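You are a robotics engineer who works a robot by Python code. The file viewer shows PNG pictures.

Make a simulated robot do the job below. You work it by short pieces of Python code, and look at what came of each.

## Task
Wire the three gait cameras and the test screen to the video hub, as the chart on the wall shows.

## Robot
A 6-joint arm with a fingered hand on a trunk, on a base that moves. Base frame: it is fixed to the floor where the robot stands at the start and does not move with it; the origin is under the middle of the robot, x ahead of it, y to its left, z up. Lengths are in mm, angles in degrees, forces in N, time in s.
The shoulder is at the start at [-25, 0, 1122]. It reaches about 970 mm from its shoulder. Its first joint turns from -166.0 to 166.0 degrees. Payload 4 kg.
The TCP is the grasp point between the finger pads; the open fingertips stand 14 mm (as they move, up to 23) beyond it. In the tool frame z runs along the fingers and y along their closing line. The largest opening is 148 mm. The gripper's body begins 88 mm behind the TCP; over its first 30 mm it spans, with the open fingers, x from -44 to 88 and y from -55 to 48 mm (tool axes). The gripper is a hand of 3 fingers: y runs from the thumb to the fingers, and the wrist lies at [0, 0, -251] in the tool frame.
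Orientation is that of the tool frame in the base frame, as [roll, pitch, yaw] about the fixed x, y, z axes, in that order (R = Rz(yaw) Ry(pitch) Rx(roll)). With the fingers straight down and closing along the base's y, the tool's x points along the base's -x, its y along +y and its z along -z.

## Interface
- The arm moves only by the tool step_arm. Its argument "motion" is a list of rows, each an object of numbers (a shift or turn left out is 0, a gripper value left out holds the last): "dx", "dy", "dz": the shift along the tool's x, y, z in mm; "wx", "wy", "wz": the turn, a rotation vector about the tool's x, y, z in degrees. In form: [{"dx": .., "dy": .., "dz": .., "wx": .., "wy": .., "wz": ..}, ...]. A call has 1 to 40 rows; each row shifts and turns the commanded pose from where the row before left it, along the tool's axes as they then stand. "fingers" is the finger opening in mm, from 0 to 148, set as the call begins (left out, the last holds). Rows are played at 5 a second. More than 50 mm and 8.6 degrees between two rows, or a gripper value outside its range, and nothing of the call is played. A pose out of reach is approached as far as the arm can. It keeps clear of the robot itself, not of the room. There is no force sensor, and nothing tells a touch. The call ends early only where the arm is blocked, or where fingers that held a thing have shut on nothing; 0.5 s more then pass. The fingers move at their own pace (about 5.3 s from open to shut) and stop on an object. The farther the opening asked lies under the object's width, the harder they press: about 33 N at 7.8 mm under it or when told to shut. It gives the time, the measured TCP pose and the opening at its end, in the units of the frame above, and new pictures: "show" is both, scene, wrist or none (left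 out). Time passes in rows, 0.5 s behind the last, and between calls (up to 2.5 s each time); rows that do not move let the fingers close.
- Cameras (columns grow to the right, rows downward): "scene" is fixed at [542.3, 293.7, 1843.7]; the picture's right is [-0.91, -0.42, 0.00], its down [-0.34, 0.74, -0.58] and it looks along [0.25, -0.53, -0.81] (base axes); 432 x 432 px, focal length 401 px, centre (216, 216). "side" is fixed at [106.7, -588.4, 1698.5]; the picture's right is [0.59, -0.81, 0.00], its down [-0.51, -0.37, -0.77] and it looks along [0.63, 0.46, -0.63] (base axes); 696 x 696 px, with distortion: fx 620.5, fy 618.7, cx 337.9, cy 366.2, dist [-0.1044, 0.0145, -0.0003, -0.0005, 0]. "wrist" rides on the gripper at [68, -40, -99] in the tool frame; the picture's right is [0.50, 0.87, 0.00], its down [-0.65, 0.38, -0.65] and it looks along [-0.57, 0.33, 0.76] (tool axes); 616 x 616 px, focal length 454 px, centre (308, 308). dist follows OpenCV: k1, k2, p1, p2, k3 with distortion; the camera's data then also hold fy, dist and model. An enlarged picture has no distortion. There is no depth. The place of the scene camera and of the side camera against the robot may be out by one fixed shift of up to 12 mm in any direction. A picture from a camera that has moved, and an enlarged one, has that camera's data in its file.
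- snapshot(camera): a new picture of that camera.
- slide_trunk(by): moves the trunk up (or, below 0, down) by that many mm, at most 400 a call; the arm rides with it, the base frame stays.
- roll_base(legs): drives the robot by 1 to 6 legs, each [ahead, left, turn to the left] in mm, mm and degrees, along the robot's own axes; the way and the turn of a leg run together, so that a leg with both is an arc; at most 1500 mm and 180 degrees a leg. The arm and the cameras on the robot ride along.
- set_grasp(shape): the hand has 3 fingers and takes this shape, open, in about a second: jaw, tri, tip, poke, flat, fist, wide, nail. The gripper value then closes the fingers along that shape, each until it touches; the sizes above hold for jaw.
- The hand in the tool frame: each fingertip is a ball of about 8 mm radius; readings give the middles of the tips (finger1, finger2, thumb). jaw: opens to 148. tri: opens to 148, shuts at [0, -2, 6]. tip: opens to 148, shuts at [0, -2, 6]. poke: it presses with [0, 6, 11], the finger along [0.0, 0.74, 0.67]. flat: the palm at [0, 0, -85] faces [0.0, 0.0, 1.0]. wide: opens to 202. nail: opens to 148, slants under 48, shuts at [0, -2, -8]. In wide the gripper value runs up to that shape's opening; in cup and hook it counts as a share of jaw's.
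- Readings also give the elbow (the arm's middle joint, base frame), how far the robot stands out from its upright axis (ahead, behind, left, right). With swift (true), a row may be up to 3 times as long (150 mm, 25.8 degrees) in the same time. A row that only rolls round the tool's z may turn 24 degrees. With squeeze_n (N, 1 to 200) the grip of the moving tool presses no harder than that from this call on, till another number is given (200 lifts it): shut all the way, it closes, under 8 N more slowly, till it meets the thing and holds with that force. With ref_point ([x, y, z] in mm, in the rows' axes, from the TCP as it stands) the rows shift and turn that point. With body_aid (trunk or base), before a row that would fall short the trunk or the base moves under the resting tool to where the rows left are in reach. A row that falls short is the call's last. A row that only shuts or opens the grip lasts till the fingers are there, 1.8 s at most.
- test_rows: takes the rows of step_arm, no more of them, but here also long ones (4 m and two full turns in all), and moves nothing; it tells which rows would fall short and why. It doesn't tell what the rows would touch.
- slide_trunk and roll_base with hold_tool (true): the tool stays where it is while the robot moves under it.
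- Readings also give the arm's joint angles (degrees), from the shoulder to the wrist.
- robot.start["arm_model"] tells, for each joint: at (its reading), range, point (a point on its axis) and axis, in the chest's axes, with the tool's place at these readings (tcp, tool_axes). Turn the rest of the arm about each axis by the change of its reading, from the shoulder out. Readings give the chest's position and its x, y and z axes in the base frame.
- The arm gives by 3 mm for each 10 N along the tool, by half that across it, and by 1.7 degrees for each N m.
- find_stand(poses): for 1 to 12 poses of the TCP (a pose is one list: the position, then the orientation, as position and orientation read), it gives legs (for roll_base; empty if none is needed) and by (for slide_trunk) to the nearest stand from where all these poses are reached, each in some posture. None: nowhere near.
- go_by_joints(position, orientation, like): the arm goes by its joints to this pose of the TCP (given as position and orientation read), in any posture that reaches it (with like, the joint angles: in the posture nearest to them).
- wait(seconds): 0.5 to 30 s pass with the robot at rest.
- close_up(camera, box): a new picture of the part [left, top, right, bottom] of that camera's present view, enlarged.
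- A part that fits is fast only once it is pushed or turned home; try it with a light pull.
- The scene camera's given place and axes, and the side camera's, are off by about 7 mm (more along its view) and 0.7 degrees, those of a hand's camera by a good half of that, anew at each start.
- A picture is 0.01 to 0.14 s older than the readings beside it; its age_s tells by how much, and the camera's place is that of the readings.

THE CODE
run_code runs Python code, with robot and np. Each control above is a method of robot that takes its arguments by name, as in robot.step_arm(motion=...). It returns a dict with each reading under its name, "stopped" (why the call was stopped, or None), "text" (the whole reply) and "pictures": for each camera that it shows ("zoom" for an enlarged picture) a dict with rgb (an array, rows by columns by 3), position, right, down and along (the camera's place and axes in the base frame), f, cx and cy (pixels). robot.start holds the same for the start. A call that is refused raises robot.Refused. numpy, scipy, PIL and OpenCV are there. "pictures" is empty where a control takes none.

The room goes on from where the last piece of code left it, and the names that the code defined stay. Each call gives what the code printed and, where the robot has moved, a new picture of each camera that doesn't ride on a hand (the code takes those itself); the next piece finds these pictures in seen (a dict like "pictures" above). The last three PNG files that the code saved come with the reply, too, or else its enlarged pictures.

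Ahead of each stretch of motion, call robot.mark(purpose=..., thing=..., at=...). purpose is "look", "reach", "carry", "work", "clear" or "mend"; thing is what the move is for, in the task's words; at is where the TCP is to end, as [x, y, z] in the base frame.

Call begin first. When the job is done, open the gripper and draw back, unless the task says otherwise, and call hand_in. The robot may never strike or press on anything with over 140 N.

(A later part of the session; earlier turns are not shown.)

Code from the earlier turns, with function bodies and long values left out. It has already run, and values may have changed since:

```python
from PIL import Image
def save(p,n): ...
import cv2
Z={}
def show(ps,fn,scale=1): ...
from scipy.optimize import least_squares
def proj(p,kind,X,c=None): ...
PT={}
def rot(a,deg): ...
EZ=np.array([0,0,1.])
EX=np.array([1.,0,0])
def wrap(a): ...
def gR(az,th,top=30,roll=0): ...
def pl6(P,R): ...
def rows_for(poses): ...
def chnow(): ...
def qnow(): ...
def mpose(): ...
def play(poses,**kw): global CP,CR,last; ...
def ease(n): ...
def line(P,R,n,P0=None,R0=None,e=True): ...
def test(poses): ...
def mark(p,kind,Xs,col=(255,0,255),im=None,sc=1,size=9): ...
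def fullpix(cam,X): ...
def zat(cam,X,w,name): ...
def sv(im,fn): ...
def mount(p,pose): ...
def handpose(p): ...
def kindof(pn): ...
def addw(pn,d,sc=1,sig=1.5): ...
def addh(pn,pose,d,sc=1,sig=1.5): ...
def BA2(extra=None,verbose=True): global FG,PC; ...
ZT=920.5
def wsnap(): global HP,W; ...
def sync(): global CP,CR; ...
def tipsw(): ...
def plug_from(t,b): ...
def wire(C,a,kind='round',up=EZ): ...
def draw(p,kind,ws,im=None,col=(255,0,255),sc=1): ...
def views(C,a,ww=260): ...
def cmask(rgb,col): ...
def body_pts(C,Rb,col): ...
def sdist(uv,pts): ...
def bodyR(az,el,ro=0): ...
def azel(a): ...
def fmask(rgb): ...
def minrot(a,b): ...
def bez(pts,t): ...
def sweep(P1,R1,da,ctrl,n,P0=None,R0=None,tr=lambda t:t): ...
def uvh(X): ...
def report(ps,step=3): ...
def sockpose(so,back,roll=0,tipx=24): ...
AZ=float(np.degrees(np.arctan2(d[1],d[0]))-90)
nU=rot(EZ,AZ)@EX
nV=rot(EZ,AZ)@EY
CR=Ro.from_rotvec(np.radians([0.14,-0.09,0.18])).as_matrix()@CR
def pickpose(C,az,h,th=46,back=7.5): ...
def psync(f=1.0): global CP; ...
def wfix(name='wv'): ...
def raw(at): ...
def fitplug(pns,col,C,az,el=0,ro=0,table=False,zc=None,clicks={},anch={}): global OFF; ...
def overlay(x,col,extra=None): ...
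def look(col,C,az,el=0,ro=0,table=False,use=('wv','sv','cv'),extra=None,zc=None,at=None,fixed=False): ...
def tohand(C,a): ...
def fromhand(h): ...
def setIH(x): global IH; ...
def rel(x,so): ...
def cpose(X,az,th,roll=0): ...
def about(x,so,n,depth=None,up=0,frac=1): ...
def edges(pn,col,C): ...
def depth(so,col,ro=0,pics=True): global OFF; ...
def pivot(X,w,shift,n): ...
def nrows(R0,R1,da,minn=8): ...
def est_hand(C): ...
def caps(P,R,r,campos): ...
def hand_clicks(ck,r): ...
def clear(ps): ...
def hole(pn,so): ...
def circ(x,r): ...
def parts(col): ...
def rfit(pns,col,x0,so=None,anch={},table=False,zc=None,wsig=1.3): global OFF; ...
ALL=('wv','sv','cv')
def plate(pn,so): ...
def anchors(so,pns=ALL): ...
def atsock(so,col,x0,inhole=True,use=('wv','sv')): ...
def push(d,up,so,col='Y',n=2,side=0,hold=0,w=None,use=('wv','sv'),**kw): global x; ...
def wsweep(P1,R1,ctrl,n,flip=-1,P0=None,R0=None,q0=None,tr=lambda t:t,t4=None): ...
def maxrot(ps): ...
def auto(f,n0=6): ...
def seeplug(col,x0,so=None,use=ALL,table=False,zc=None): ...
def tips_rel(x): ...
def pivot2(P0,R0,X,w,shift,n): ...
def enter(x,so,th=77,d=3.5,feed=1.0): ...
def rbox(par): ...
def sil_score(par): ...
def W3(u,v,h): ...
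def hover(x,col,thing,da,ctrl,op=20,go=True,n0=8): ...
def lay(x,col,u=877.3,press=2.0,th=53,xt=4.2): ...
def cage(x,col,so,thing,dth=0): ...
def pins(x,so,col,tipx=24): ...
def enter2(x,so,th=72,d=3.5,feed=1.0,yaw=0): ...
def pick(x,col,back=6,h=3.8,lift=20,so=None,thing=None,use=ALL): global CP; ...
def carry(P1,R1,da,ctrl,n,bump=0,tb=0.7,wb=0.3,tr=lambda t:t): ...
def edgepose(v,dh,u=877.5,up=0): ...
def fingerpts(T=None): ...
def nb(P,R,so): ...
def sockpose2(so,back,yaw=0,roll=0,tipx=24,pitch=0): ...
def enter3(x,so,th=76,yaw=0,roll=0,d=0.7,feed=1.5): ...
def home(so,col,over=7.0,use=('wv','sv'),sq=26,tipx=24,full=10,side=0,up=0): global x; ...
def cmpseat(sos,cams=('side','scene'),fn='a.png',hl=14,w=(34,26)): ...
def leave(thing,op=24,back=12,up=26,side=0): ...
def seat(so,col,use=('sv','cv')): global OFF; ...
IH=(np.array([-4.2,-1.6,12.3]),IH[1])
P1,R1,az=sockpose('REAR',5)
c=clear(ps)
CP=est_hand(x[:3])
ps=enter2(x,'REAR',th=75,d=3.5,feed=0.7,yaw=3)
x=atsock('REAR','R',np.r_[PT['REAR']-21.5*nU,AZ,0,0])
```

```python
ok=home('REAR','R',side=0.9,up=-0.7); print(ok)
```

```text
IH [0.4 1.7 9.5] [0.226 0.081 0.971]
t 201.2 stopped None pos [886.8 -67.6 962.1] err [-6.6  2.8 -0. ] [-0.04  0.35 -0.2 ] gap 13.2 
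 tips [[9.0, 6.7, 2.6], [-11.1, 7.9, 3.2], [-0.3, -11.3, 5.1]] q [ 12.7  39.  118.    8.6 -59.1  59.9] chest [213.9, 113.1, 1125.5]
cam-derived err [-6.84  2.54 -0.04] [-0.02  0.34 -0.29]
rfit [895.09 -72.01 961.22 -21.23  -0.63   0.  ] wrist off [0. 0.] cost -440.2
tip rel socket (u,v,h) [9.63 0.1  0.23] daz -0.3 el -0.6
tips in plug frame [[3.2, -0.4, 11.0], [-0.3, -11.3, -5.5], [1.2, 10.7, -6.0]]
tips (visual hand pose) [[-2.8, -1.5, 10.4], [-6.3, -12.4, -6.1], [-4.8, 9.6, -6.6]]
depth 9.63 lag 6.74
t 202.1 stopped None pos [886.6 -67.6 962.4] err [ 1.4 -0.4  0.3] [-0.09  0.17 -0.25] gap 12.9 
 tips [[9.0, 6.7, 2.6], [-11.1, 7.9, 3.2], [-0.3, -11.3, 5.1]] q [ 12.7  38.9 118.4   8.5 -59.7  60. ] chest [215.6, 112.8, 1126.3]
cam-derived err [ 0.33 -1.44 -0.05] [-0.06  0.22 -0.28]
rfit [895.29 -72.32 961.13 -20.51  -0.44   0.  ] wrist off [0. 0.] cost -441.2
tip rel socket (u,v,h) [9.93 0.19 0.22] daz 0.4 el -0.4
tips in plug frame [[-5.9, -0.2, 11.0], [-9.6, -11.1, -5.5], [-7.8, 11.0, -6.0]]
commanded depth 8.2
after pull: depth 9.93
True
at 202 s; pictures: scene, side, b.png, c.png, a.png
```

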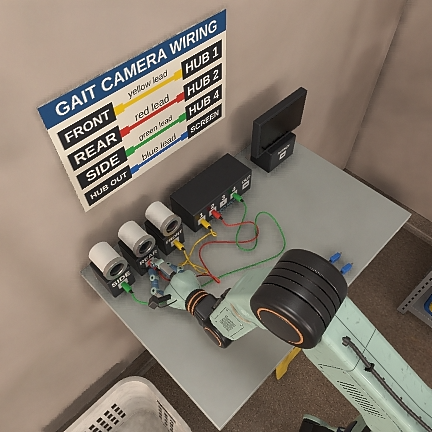

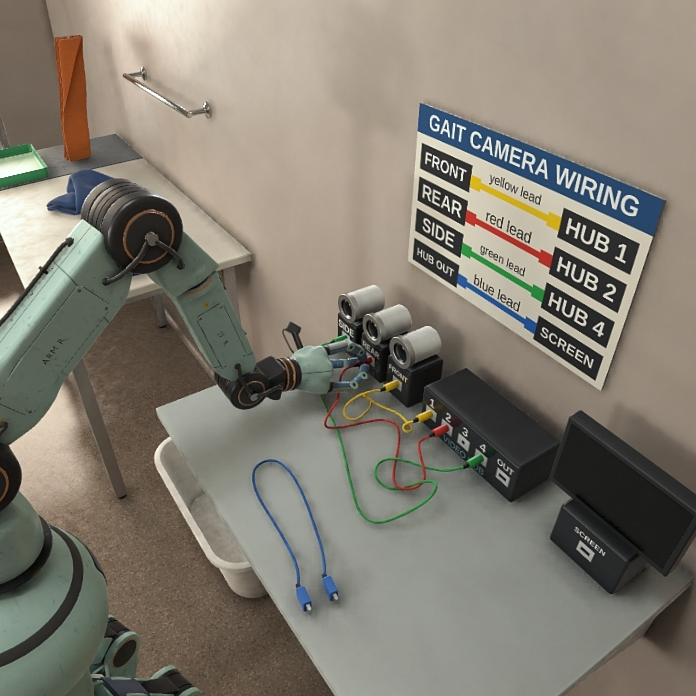

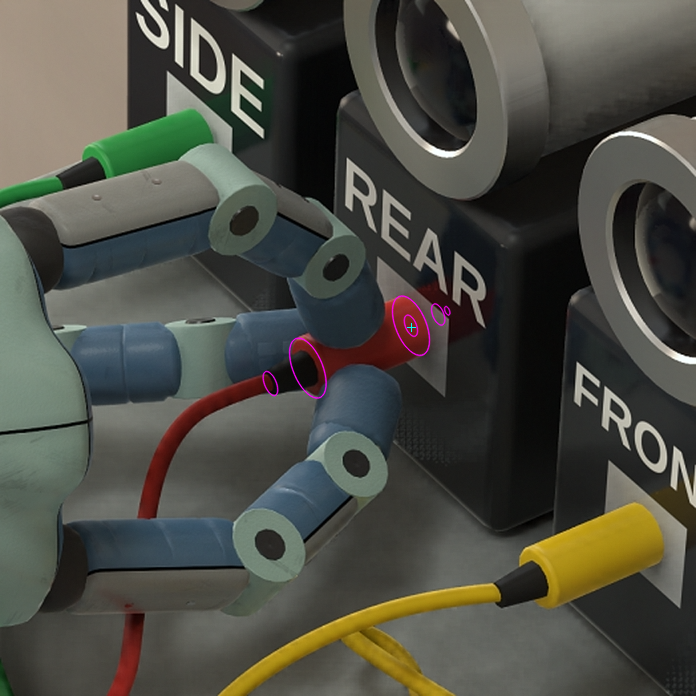

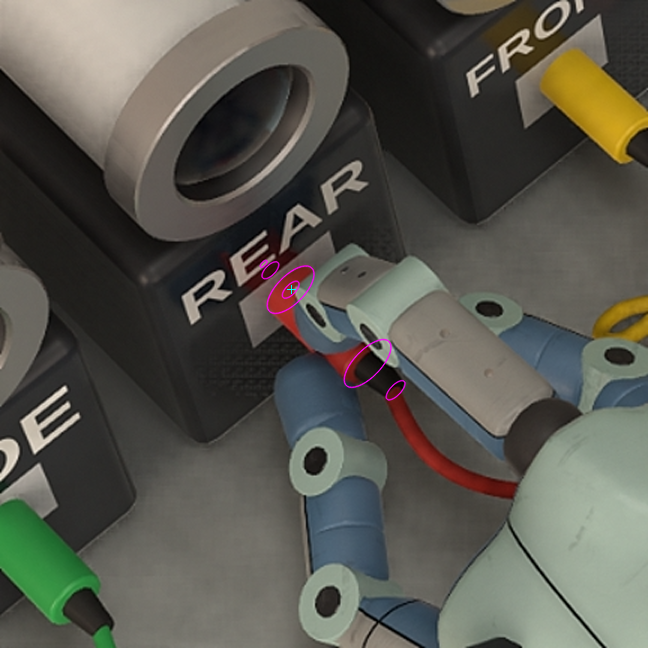

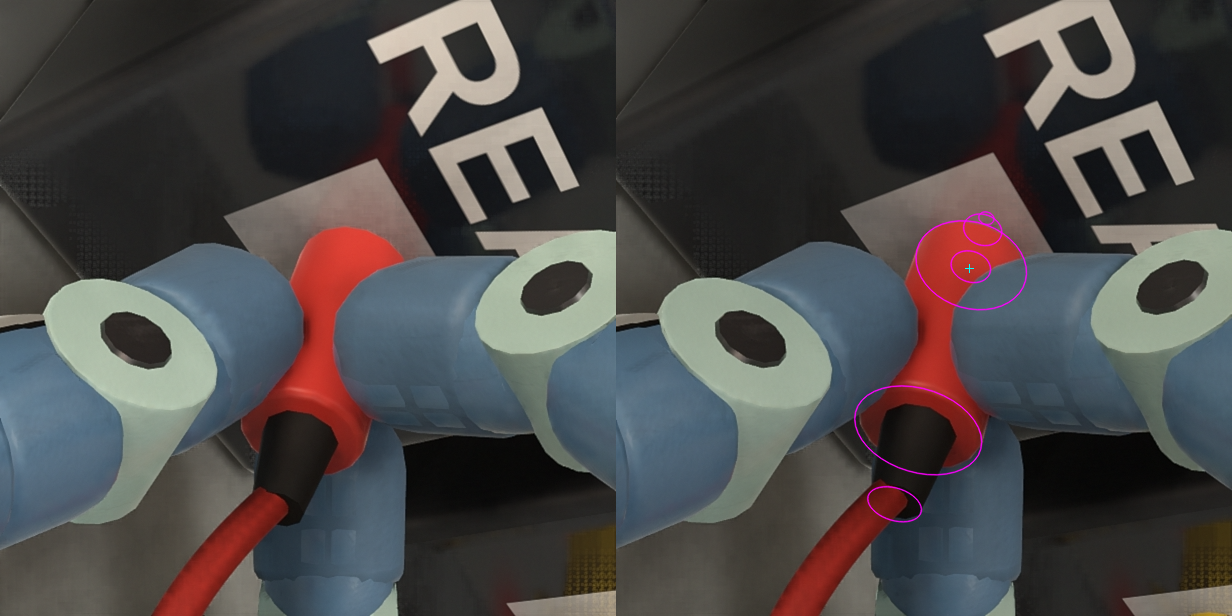

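```python
leave('red lead plug')
Cb=np.array([465,-288,ZT+10])
zat('side',Cb,80,'t1'); zat('scene',Cb,50,'t2'); save(Z['t1'],'a.png'); show([Z['t2']],'b.png',1.6)
zat('side',PT['OUT'],50,'t3'); zat('side',PT['SCR'],50,'t4'); show([Z['t3'],Z['t4']],'c.png')
```

```text
t 204.2 stopped None pos [872.5 -63.4 987.6] err [-1.5 -0.5 -0.5] [-0.15  0.38 -0.18] gap 24.9 
 tips [[16.6, 10.1, 5.8], [-18.7, 9.9, 5.8], [0.3, -20.7, 6.3]] q [ 12.6  34.3 122.    8.7 -58.5  59.8] chest [215.4, 112.9, 1126.3]
at 204 s; pictures: scene, side, a.png, b.png, c.png
```

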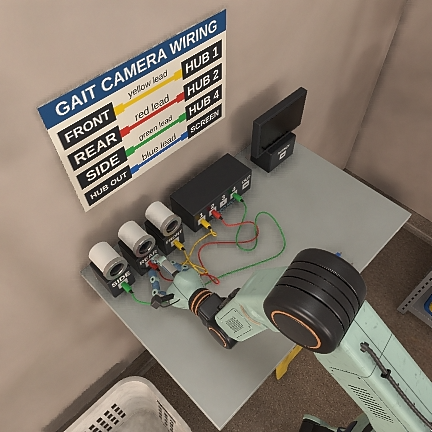

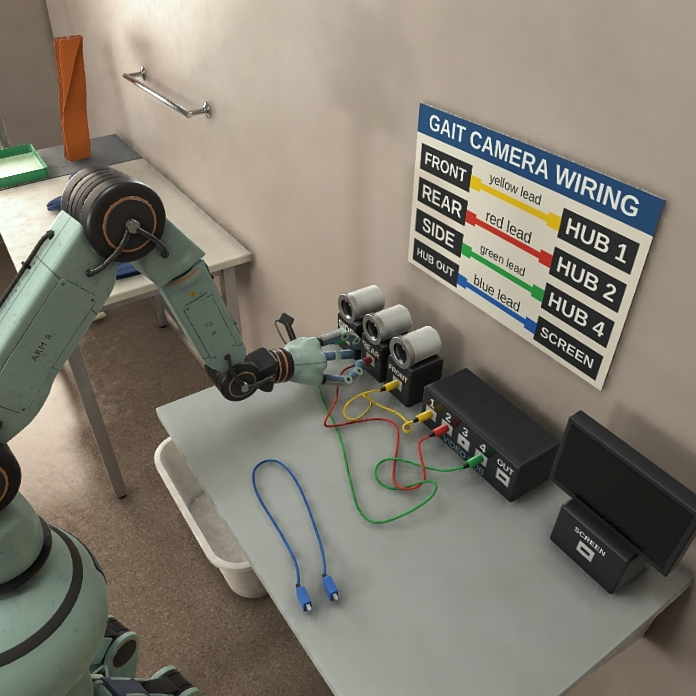

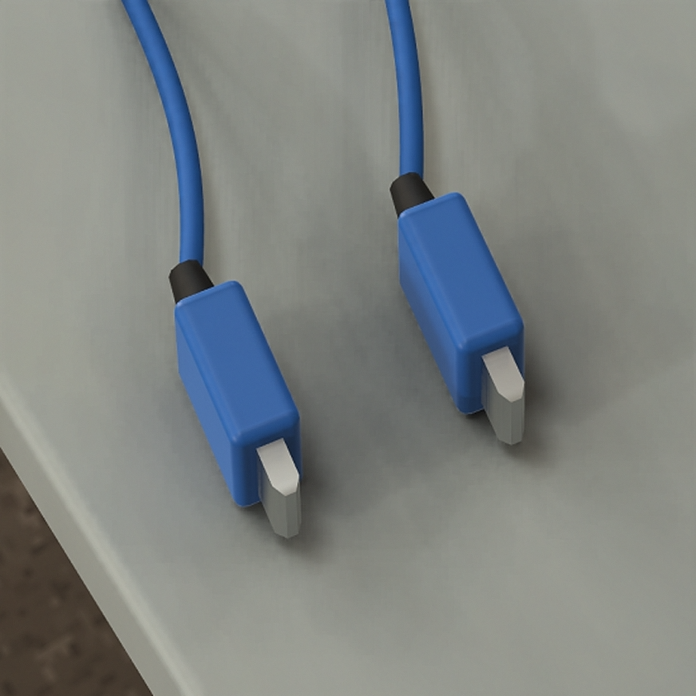

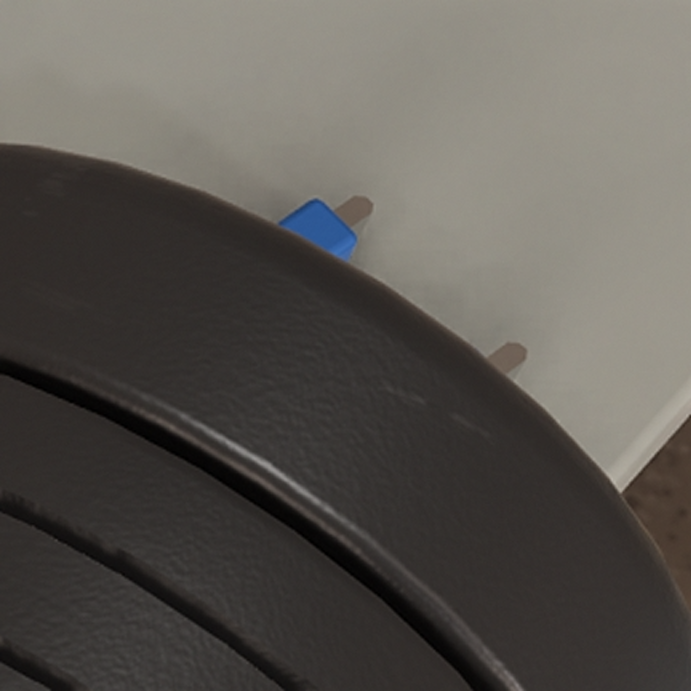

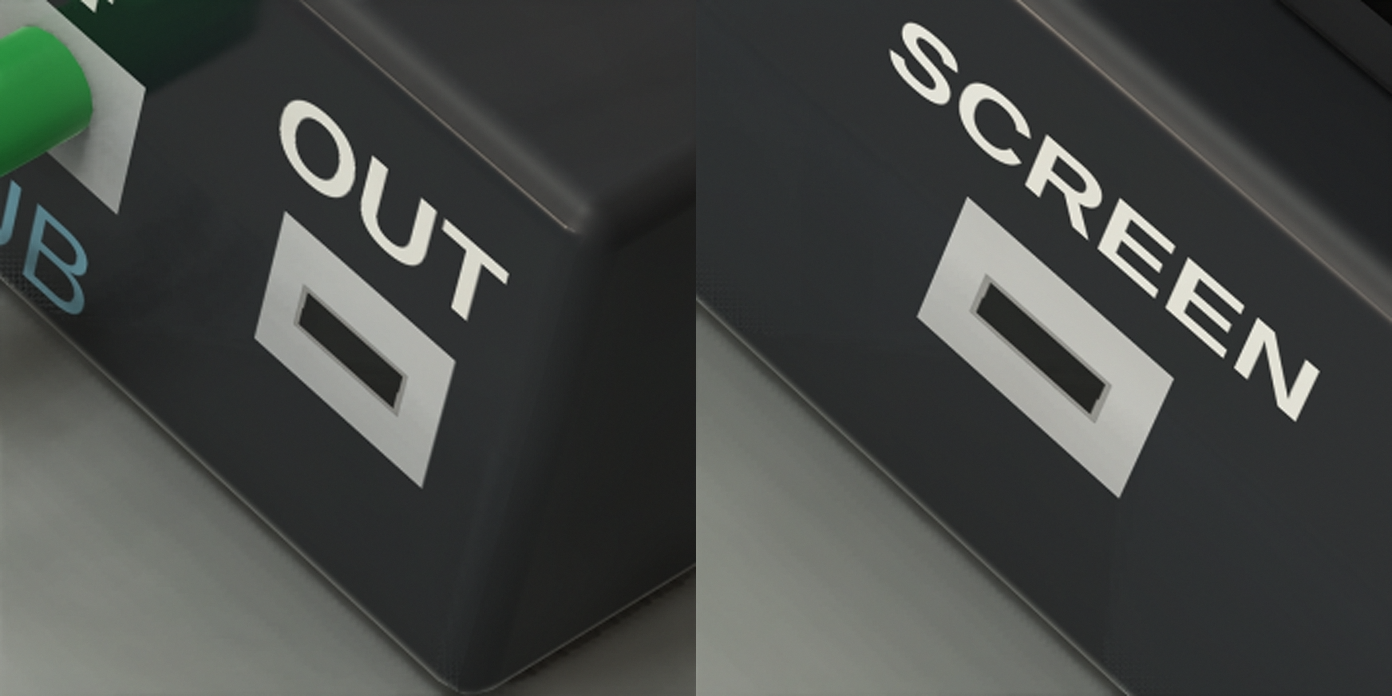

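```python
BL,BW,BH,BT=15.,10.5,6.,25.
def boxw(x0,x1,w,h,w1=None,h1=None):
    w1=w if w1 is None else w1; h1=h if h1 is None else h1; s=np.array([[1,1],[1,-1],[-1,-1],[-1,1],[1,1.]])
    A=np.c_[np.full(5,x0),s*[w,h]]; B=np.c_[np.full(5,x1),s*[w1,h1]]; return [A,B]+[np.array([A[i],B[i]]) for i in range(4)]
def wireB(C,Rb): return [C+w@Rb.T for w in boxw(-BL,BL,BW,BH)+boxw(BL,BT-2,7,2.4)+boxw(BT-2,BT,7,2.4,5.6,1.0)[1:2]+[circ(-BL-10,3.1)]]
p=Z['t1']; m=cmask(p['rgb'],'B'); op=cv2.morphologyEx(m,cv2.MORPH_OPEN,cv2.getStructuringElement(cv2.MORPH_ELLIPSE,(31,31)))
n,lab,st,ce=cv2.connectedComponentsWithStats(op); cons=[]
for i in range(1,n):
    reg=cv2.dilate((lab==i).astype(np.uint8),np.ones((17,17),np.uint8))&m
    c=max(cv2.findContours(reg,cv2.RETR_EXTERNAL,cv2.CHAIN_APPROX_NONE)[0],key=len)[:,0].astype(float); cons.append(c[sdist(c,c)>-1.2]+0.5)
print(n,ce,[len(c) for c in cons])
def rbox(l,w,h,r=1.5):
    d=np.random.RandomState(0).randn(150,3); d/=np.linalg.norm(d,axis=1)[:,None]; d=np.vstack([d,np.eye(3),-np.eye(3)])
    return np.vstack([np.array([a*(l-r),b*(w-r),c*(h-r)])+r*d for a in(1,-1) for b in(1,-1) for c in(1,-1)])
def res(z):
    out=[]
    for i,c in enumerate(cons):
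        C=np.r_[z[3+3*i:5+3*i],ZT+z[1]]; out.append(sdist(proj(p,'side',C+rbox(*z[:3])@bodyR(z[5+3*i],0,90).T),c)+0.5)
    return np.concatenate(out)
so_=least_squares(res,[15,10.5,6,482,-299,-118,447,-279,-118],loss='soft_l1'); z=so_.x; print(z.round(2),np.abs(so_.fun).mean())
BL,BW,BH=z[:3].round(1); BT=BL+10
XB=[np.r_[z[3+3*i:5+3*i],ZT+BW,z[5+3*i],0,90] for i in range(2)]
im=None
for y in XB: im=draw(p,'side',wireB(y[:3],bodyR(*y[3:])),im=im,sc=2); print(uvh(y[:3]))
sv(im[300:1150,250:1150],'a.png')
```

```text
3 [[347.90166895 348.37688706]
 [456.96322469 285.55768676]
 [232.65453686 378.51451526]] [302, 385]
[  13.18    9.85    5.73  482.05 -296.56 -120.46  447.76 -277.06 -119.89] 0.5699611186030167
[ 556.09625213 -105.21859947    9.9       ]
[517.11619354 -99.22330491   9.9       ]
at 204 s; pictures: a.png
```

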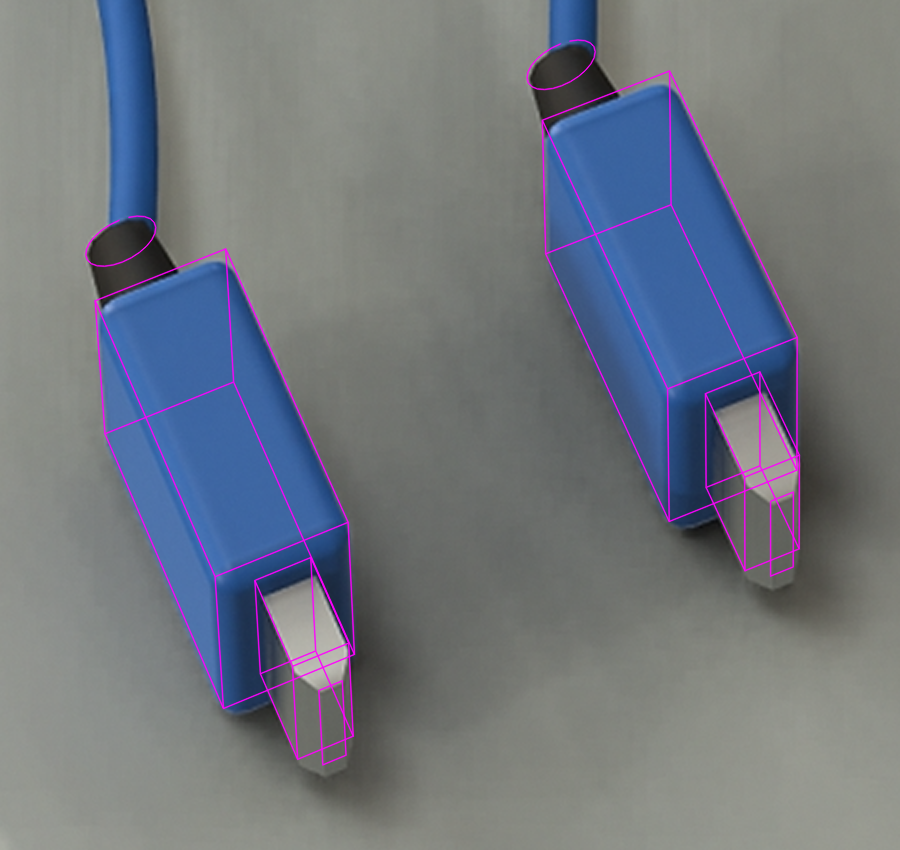

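```python
cons2=[]
for c,(bx,by) in zip(cons,((500,400),(277,492))):
    cons2.append(c[~((c[:,0]>bx-30)&(c[:,1]>by-45))])
clk=[(468,414),(243,506)]
def res(z):
    out=[]
    for i,c in enumerate(cons2):
        C=np.r_[z[3+3*i:5+3*i],ZT+z[1]]; cc=np.vstack([c]+[clk[i]]*15); out.append(sdist(proj(p,'side',C+rbox(*z[:3],1.8)@bodyR(z[5+3*i],0,90).T),cc)+0.5)
    return np.concatenate(out)
so_=least_squares(res,z,loss='soft_l1'); z=so_.x; print(z.round(2),np.abs(so_.fun).mean())
BL,BW,BH=z[:3].round(1); BT=BL+10
XB=[np.r_[z[3+3*i:5+3*i],ZT+BW,z[5+3*i],0,90] for i in range(2)]
im=None
for y in XB: im=draw(p,'side',wireB(y[:3],bodyR(*y[3:])),im=im,sc=2); print(uvh(y[:3]))
sv(im[300:1150,250:1150],'a.png')
print([k for k in Z])
```

```text
[  13.75   10.65    5.67  481.08 -297.57 -120.28  446.98 -278.05 -119.82] 0.729288321343339
[ 555.55300429 -106.50420185   10.7       ]
[ 516.73900352 -100.42712564   10.7       ]
['s_br', 'c_br', 's_hub', 's_scr', 'c_hub', 'c_scr', 's_cam', 'c_cam', 'w_cam', 's_yg', 'c_yg', 'w_yg', 's_hand', 'c_hand', 'w_hand', 's_full', 'tmp', 'c_blue', 's_blue', 'w1_y', 'w2', 's2', 'c2', 'w2b', 'w2c', 'c_hand2', 'w3', 's3', 'c3', 'wv', 'sv', 'cv', 'w4', 's4', 'c4', 'w4f', 'w4a', 'w4b', 'w_pre', 'wa', 'wb', 'w1', 'w2_', 's_hubf', 'c_hubf', 't1', 't2', 't3', 't4']
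at 204 s; pictures: a.png
```

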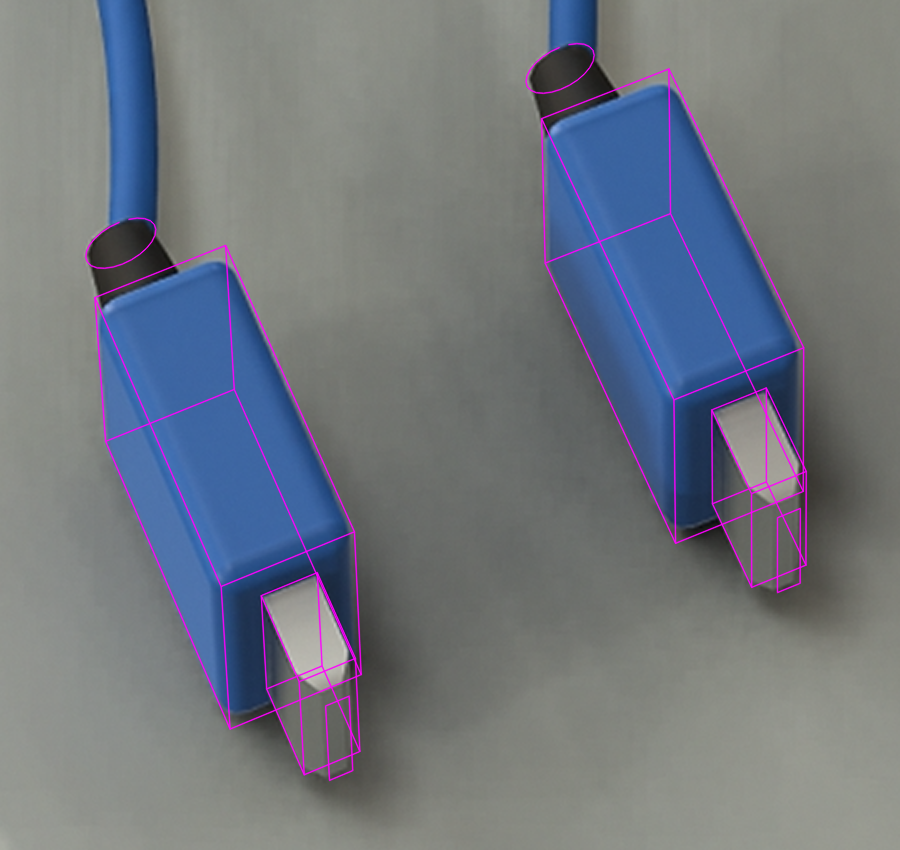

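```python
BL,BW,BH,BT=13.7,10.6,5.7,23.4
def bpose(X,az,th,r):
    R=gR(az,th); return np.array(X)-R@(rot(EZ,30)@np.array([-r/2,0,6])),R
def tipsat(r): return np.array([rot(EZ,a)@[r,0,6] for a in (30,150,-90)])
def boxd(P,R,y,T):
    F=(P+fingerpts(T)@R.T-y[:3])@bodyR(*y[3:]); h=np.array([BL,BW,BH]); return (np.linalg.norm(F-np.clip(F,-h,h),axis=-1).min(1)-8.5).round(1)
def astride(y,lat=5,h=22,back=7.5,th=44):
    Rz=rot(EZ,y[3]); X=y[:3]+Rz@[-back,lat,0]; X[2]=ZT+h; return bpose(X,y[3],th,24.2)
P1,R1=astride(XB[0]); print(boxd(P1,R1,XB[0],tipsat(24.2)),boxd(P1,R1,XB[1],tipsat(24.2)))
P1,R1=astride(XB[0],h=36)
ps=auto(lambda n: sweep(P1,R1,wrap(XB[0][3]-AZ),[CP-70*nU+[0,0,55],P1+[0,0,65]+25*nV+15*nU],n),16); report(ps); c=clear(ps)
if test(ps) and c>8:
    robot.mark(purpose='reach',thing='blue lead plug',at=[float(v) for v in astride(XB[0])[0]])
    play(ps,fingers=32.5); wsnap(); x=seeplug('B',XB[0],table=True,zc=ZT+BW,use=('wv','sv')); tips_rel(x)
    sv(np.hstack([cmask(Z['wv']['rgb'],'B')*255,fmask(Z['wv']['rgb'])*255]),'c.png')
```

```text
[17.9  1.8 11.8] [38.1  2.1 51.1]
0 tcp [831. 251.  73.] wrist [590. 265. 143.] [ 11.  33. 123.  15. -57.  58.] 
3 tcp [784. 217.  93.] wrist [564. 296. 184.] [  6.  25. 127.  42. -52.  47.] 
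6 tcp [707. 123. 104.] wrist [542. 270. 222.] [  9.  17. 132.  68. -50.  37.] 
9 tcp [628.   5.  96.] wrist [541. 191. 241.] [ 22.  14. 134.  85. -45.  29.] 
12 tcp [577. -78.  73.] wrist [562. 109. 240.] [ 34.  18. 128. 101. -42.  21.] 
15 tcp [ 561. -104.   49.] wrist [589.  68. 229.] [ 39.  23. 121. 115. -44.  16.] 
max joint step 9.6 max row 48.5 8.1
clearance (35, 0, (31, 17, -10)) body (86, 0, (0, 0, -105))
every row is in reach
fingertips at the last pose, as now bent (base frame): [[475.0, -313.0, 979.0], [471.0, -285.0, 958.0], [501.0, -303.0, 958.0]]
t 207.7 stopped None pos [ 485.1 -295.8  969.8] err [-1.8  1.7  0.6] [-0.12  0.   -0.19] gap 32.8 
 tips [[20.9, 11.7, 6.3], [-21.0, 12.0, 6.0], [0.1, -23.5, 6.5]] q [ 39.   22.7 121.4 115.6 -43.7  15.9] chest [215.3, 112.7, 1126.3]
cam-derived err [-2.   0.7  0.7] [ 0.01  0.09 -0.22]
rfit [ 481.33 -297.43  931.07 -120.98    0.03   91.06] wrist off [-1.1 -0.7] cost -679.0
tips in plug frame [[18.8, 50.1, -6.3], [-7.1, 25.7, 15.7], [-6.9, 24.9, -25.6]]
tips (visual hand pose) [[19.5, 51.6, -3.3], [-6.5, 27.2, 18.7], [-6.3, 26.4, -22.6]]
at 208 s; pictures: scene, side, a.png, b.png, c.png
```

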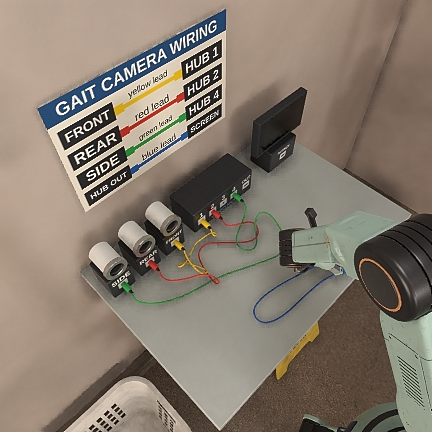

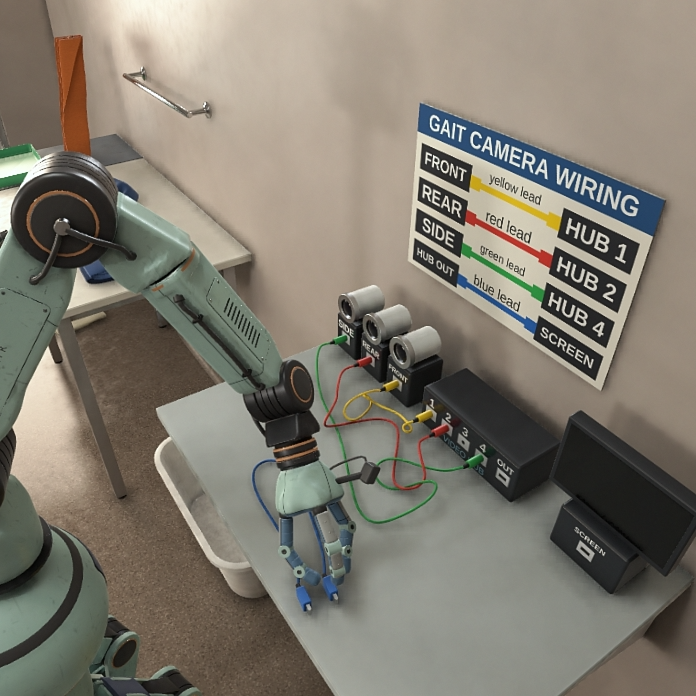

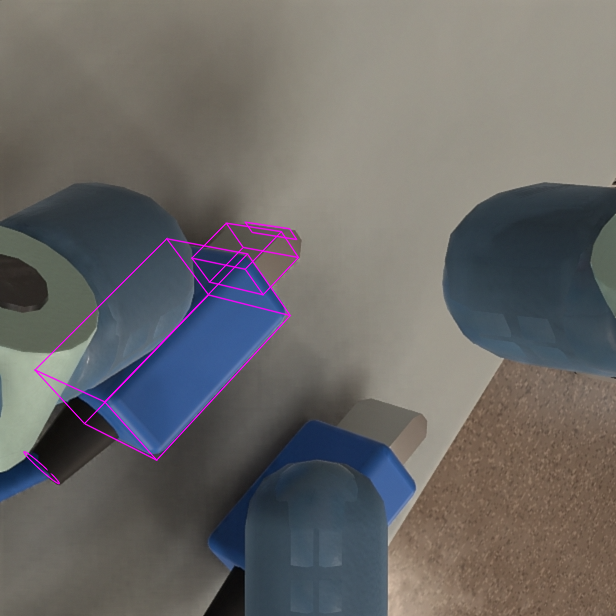

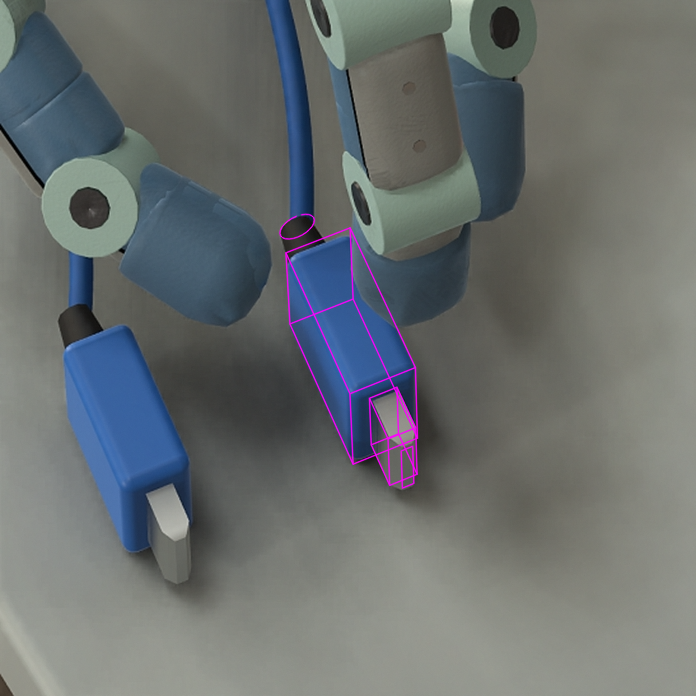

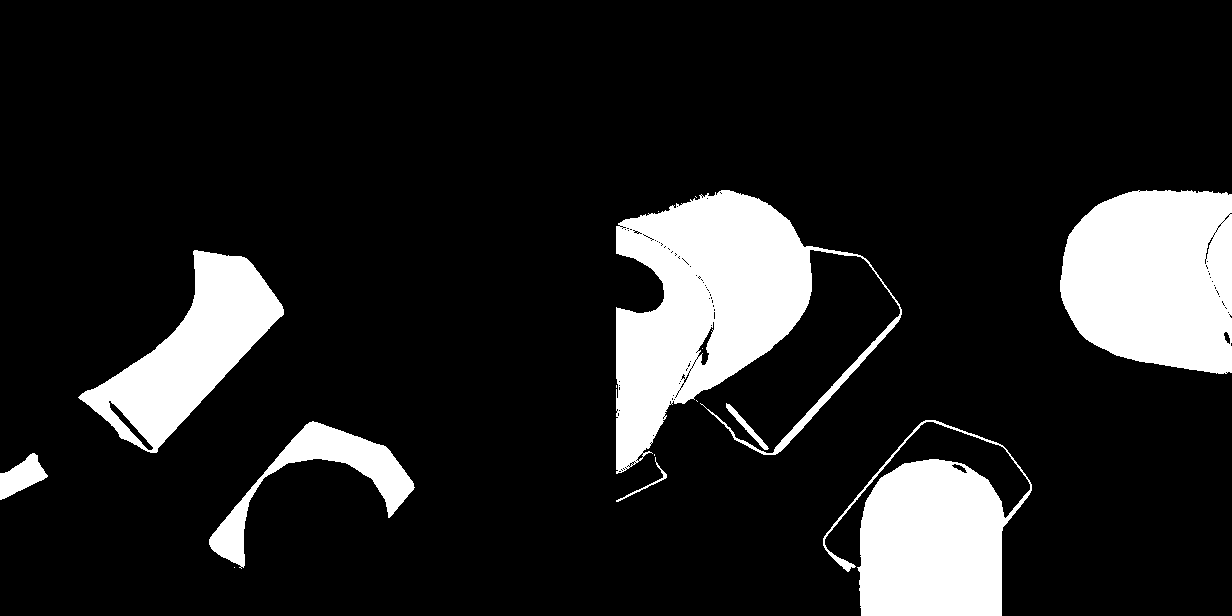

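```python
def tipover(x):
    global CP
    CP=est_hand(x[:3]); y=x.copy()
    A=astride(y,lat=5.3,h=21.5); B=astride(y,lat=23.5,h=21.5)
    robot.mark(purpose='work',thing='blue lead plug (lay it flat)',at=[float(v) for v in B[0]])
    ps=[astride(y,lat=5,h=32),astride(y,lat=5,h=26),astride(y,lat=5.5,h=22.3)]+[astride(y,lat=l,h=21.5) for l in (8,12,16.5,20.5,23.5)]
    play(ps); wsnap()
    C=y[:3]+rot(EZ,y[3])@[0,16,0]; C[2]=ZT+BH
    x=seeplug('B',np.r_[C,y[3],0,0],table=True,zc=ZT+BH,use=('wv','sv')); tips_rel(x); return x
x=tipover(x)
```

```text
t 209.8 stopped None pos [ 504.7 -307.   953.3] err [ 1.7 -0.  -1.4] [-0.01 -0.06 -0.03] gap 32.8 
 tips [[20.9, 11.7, 6.3], [-21.0, 12.0, 6.0], [0.1, -23.5, 6.5]] q [ 38.3  27.  117.  116.4 -44.4  16.1] chest [215.3, 112.9, 1126.3]
cam-derived err [ 1.62 -0.23 -0.01] [ 0.09  0.01 -0.01]
rfit [ 495.68 -302.76  926.3  -122.22    0.35   29.13] wrist off [ 4.8 -0.7] cost -904.6
tips in plug frame [[21.5, 27.7, 30.8], [-4.4, -3.3, 19.8], [-4.5, 32.7, -0.3]]
tips (visual hand pose) [[17.3, 29.0, 26.8], [-8.6, -2.0, 15.8], [-8.8, 34.1, -4.3]]
at 210 s; pictures: scene, side, a.png, b.png, c.png
```

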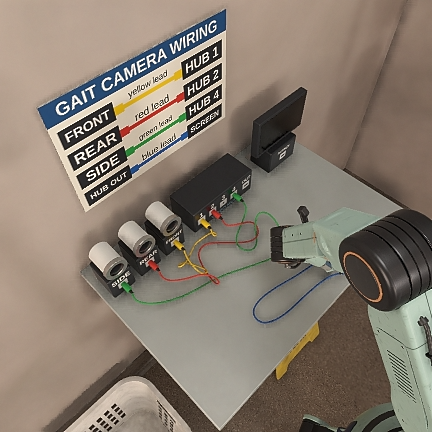

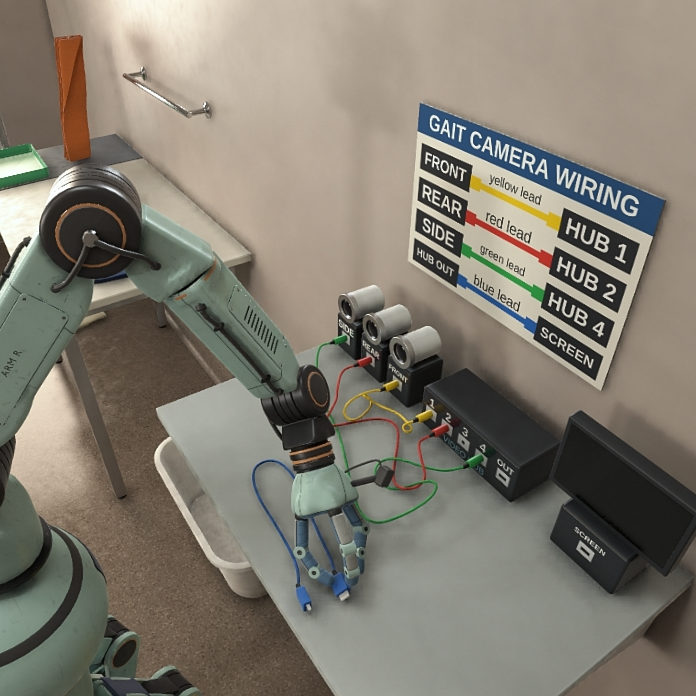

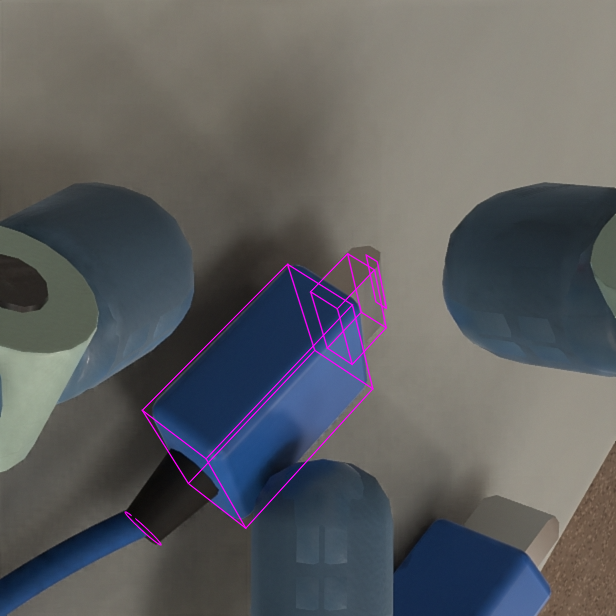

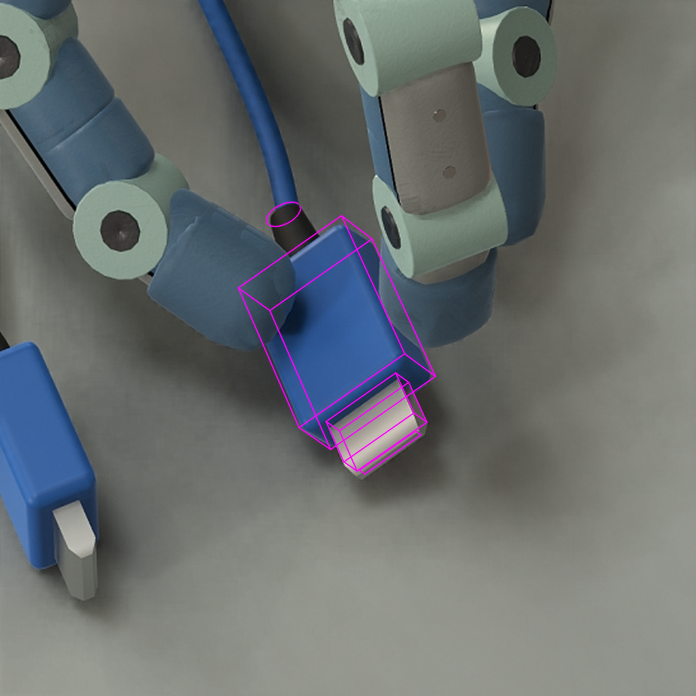

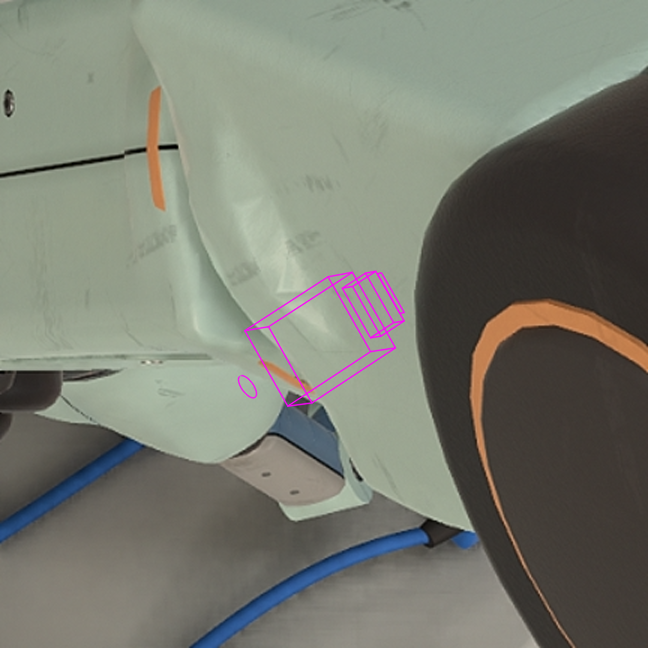

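```python
x0=x.copy(); x0[2]=ZT+10; x0[:3]+=rot(EZ,x[3])@[2,-2,0]
wsnap(); x=seeplug('B',x0,use=('wv','sv')); tips_rel(x); print(uvh(x[:3]), rot(EZ,-XB[0][3])@(x[:3]-XB[0][:3]))
```

```text
cam-derived err [ 1.61 -0.12  0.1 ] [ 0.1   0.02 -0.  ]
rfit [ 493.22 -304.39  931.66 -121.84    2.75   29.44] wrist off [-0.4 -0.9] cost -908.5
tips in plug frame [[20.3, 25.8, 24.7], [-6.7, -4.6, 14.8], [-6.6, 31.4, -5.5]]
tips (visual hand pose) [[19.4, 26.0, 24.5], [-7.7, -4.4, 14.6], [-7.6, 31.5, -5.7]]
[ 569.33313925 -108.55273181   11.16471151] [-0.22729583 13.92971396  0.46471151]
at 210 s; pictures: a.png, b.png, c.png
```

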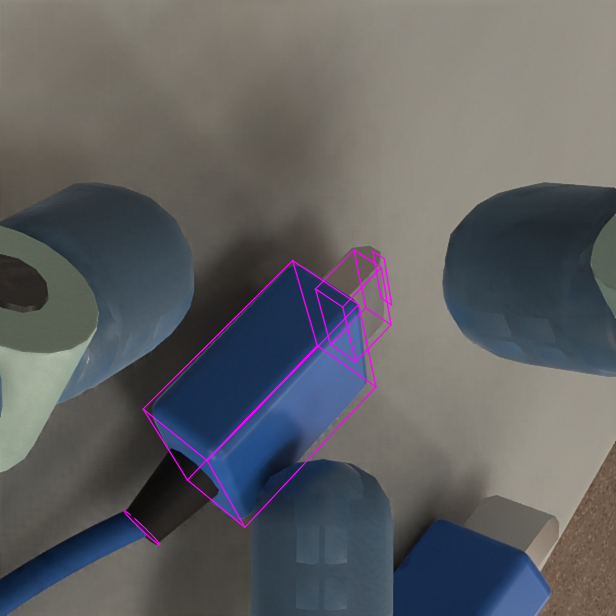

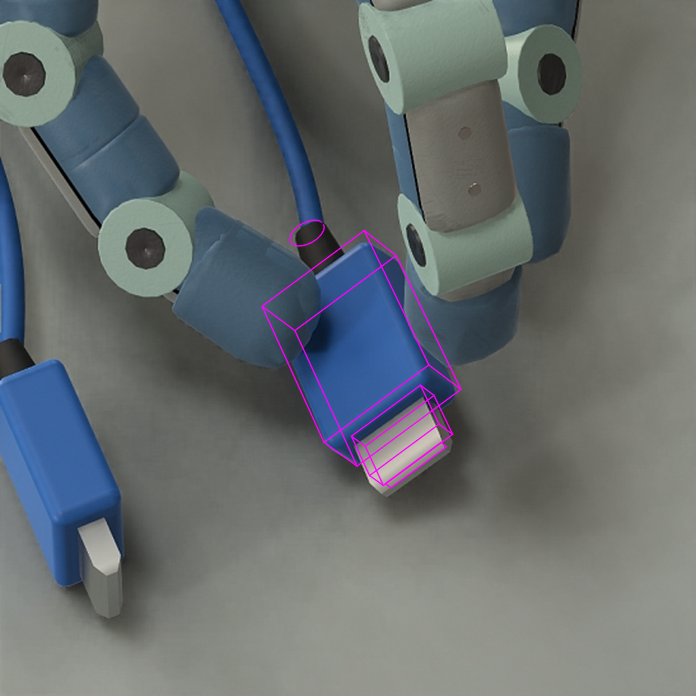

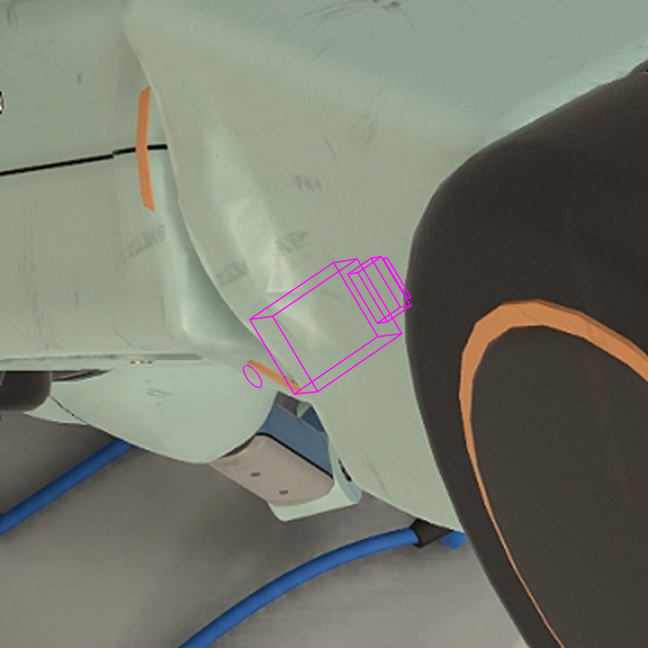

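```python
y=XB[0].copy(); y[:3]=CP+CR@(rot(EZ,30)@np.array([-12.1,0,6]))-rot(EZ,azel(CR[:,2])[0])@[-7.5,23.5,0]; y[3]=azel(CR[:,2])[0]
ps=[astride(y,lat=l,h=h) for l,h in ((26.5,21.3),(30.5,20.4),(34,19.3),(35.5,18.8),(34,21.5),(29,23),(23.5,23),(20,22))]
play(ps); wsnap()
C=y[:3]+rot(EZ,y[3])@[0,19,0]; C[2]=ZT+BH+0.5
x=seeplug('B',np.r_[C,y[3],0,3],use=('wv','sv')); tips_rel(x); print(uvh(x[:3]))
```

```text
t 212.1 stopped None pos [ 501.5 -306.9  953.1] err [ 1.5 -1.7 -2.1] [-0.01 -0.06 -0.03] gap 33.1 
 tips [[20.9, 11.7, 6.3], [-24.1, 12.2, 5.4], [0.1, -23.5, 6.5]] q [ 38.4  26.7 117.6 116.  -44.2  16.5] chest [215.4, 112.8, 1126.3]
cam-derived err [ 1.37 -0.94 -2.17] [-0.07  0.04 -0.05]
rfit [ 490.75 -302.54  931.92 -119.23    1.77   60.62] wrist off [-0.2 -0.5] cost -809.6
tips in plug frame [[20.5, 34.7, 9.2], [-9.5, 1.8, 16.0], [-5.1, 24.0, -20.8]]
tips (visual hand pose) [[20.2, 34.0, 7.2], [-9.8, 1.1, 14.0], [-5.5, 23.2, -22.8]]
[ 566.3589459  -107.70391122   11.42052121]
at 213 s; pictures: scene, side, a.png, b.png, c.png
```

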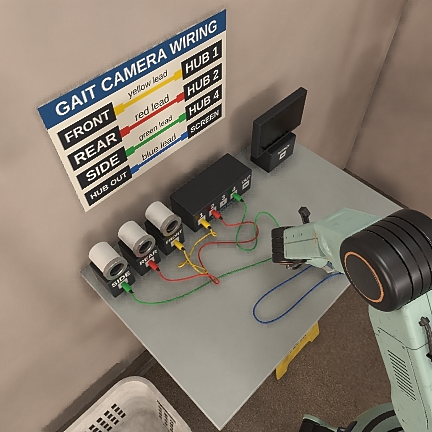

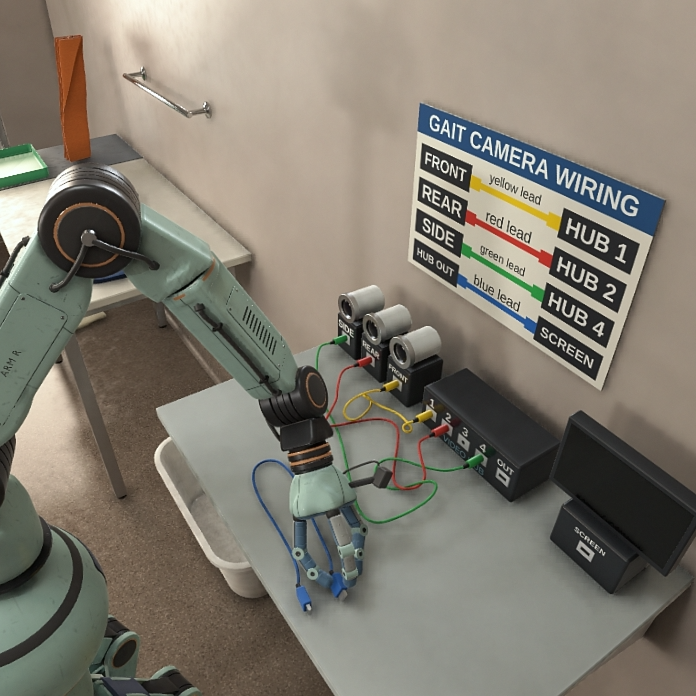

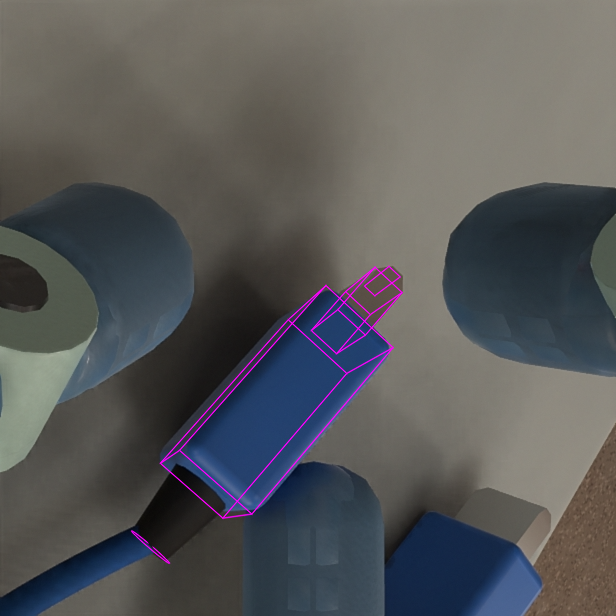

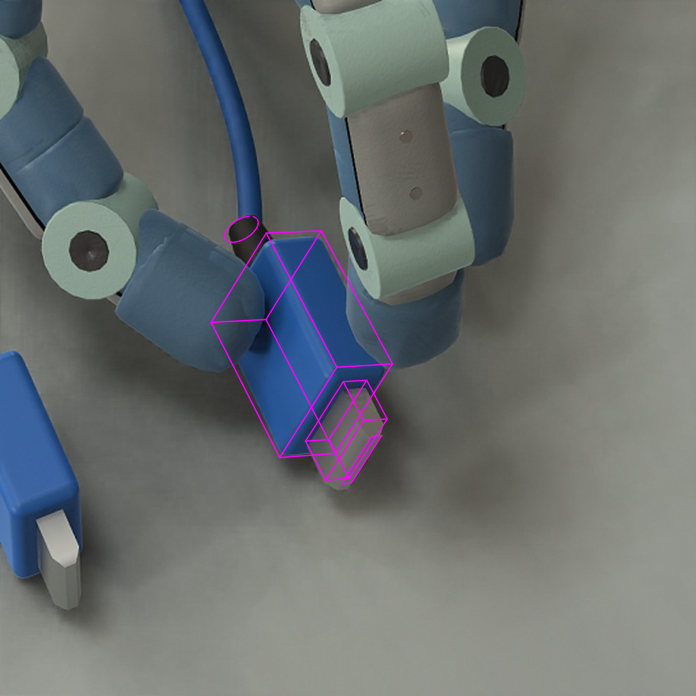

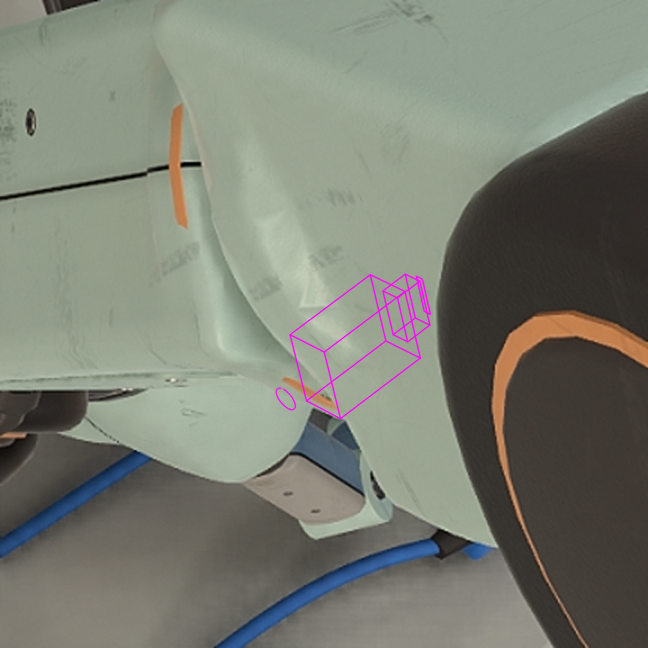

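```python
CP=est_hand(x[:3])
def bpick(y,h=12,back=5.5,r=15.5,th=58,dl=18):
    X=y[:3]-back*(rot(EZ,y[3])@EX); X[2]=ZT+h; return bpose(X,y[3]-dl,th,r)
y=np.r_[x[:3]+rot(EZ,x[3])@[0,-5.7,0],x[3],0,90]; y[2]=ZT+BW
P1,R1=bpick(y,h=20,r=21)
ps=sweep(P1,R1,-17,[0.5*(CP+P1)+[0,0,2]],5,tr=lambda t:t**1.5); report(ps,1)
for P,R in ps+[bpick(y)]: print(boxd(P,R,y,tipsat(21)),boxd(P,R,XB[1],tipsat(21)),round((P+fingerpts(tipsat(21))@R.T)[...,2].min()-ZT,1))
print(maxrot(ps))
```

```text
0 tcp [ 575. -106.   33.] wrist [609.  68. 211.] [ 38.  27. 118. 116. -45.  18.] 
1 tcp [ 571. -105.   34.] wrist [615.  74. 204.] [ 37.  28. 117. 116. -49.  21.] 
2 tcp [ 567. -104.   33.] wrist [628.  81. 192.] [ 35.  31. 115. 117. -54.  24.] 
3 tcp [ 564. -103.   33.] wrist [643.  87. 177.] [ 34.  34. 112. 119. -60.  27.] 
4 tcp [ 561. -102.   32.] wrist [656.  89. 165.] [ 33.  36. 109. 121. -65.  28.] 
max joint step 6.0 max row 4.2 6.2
[15.6 -7.9 18.1] [48.2 15.9 62.4] 21.8
[15.5 -6.5 14.4] [44.4 14.3 58.8] 21.9
[16.2 -2.7 10.2] [40.1 13.  54.6] 21.5
[16.8  0.8  6.1] [36.3 11.5 50.5] 20.7
[17.   3.1  3.1] [33.7 10.5 47.5] 20.0
[6.7 2.6 3.5] [28.8 11.4 48. ] 9.7
6.177892363905348
at 213 s; pictures: none, as the robot has not moved
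```

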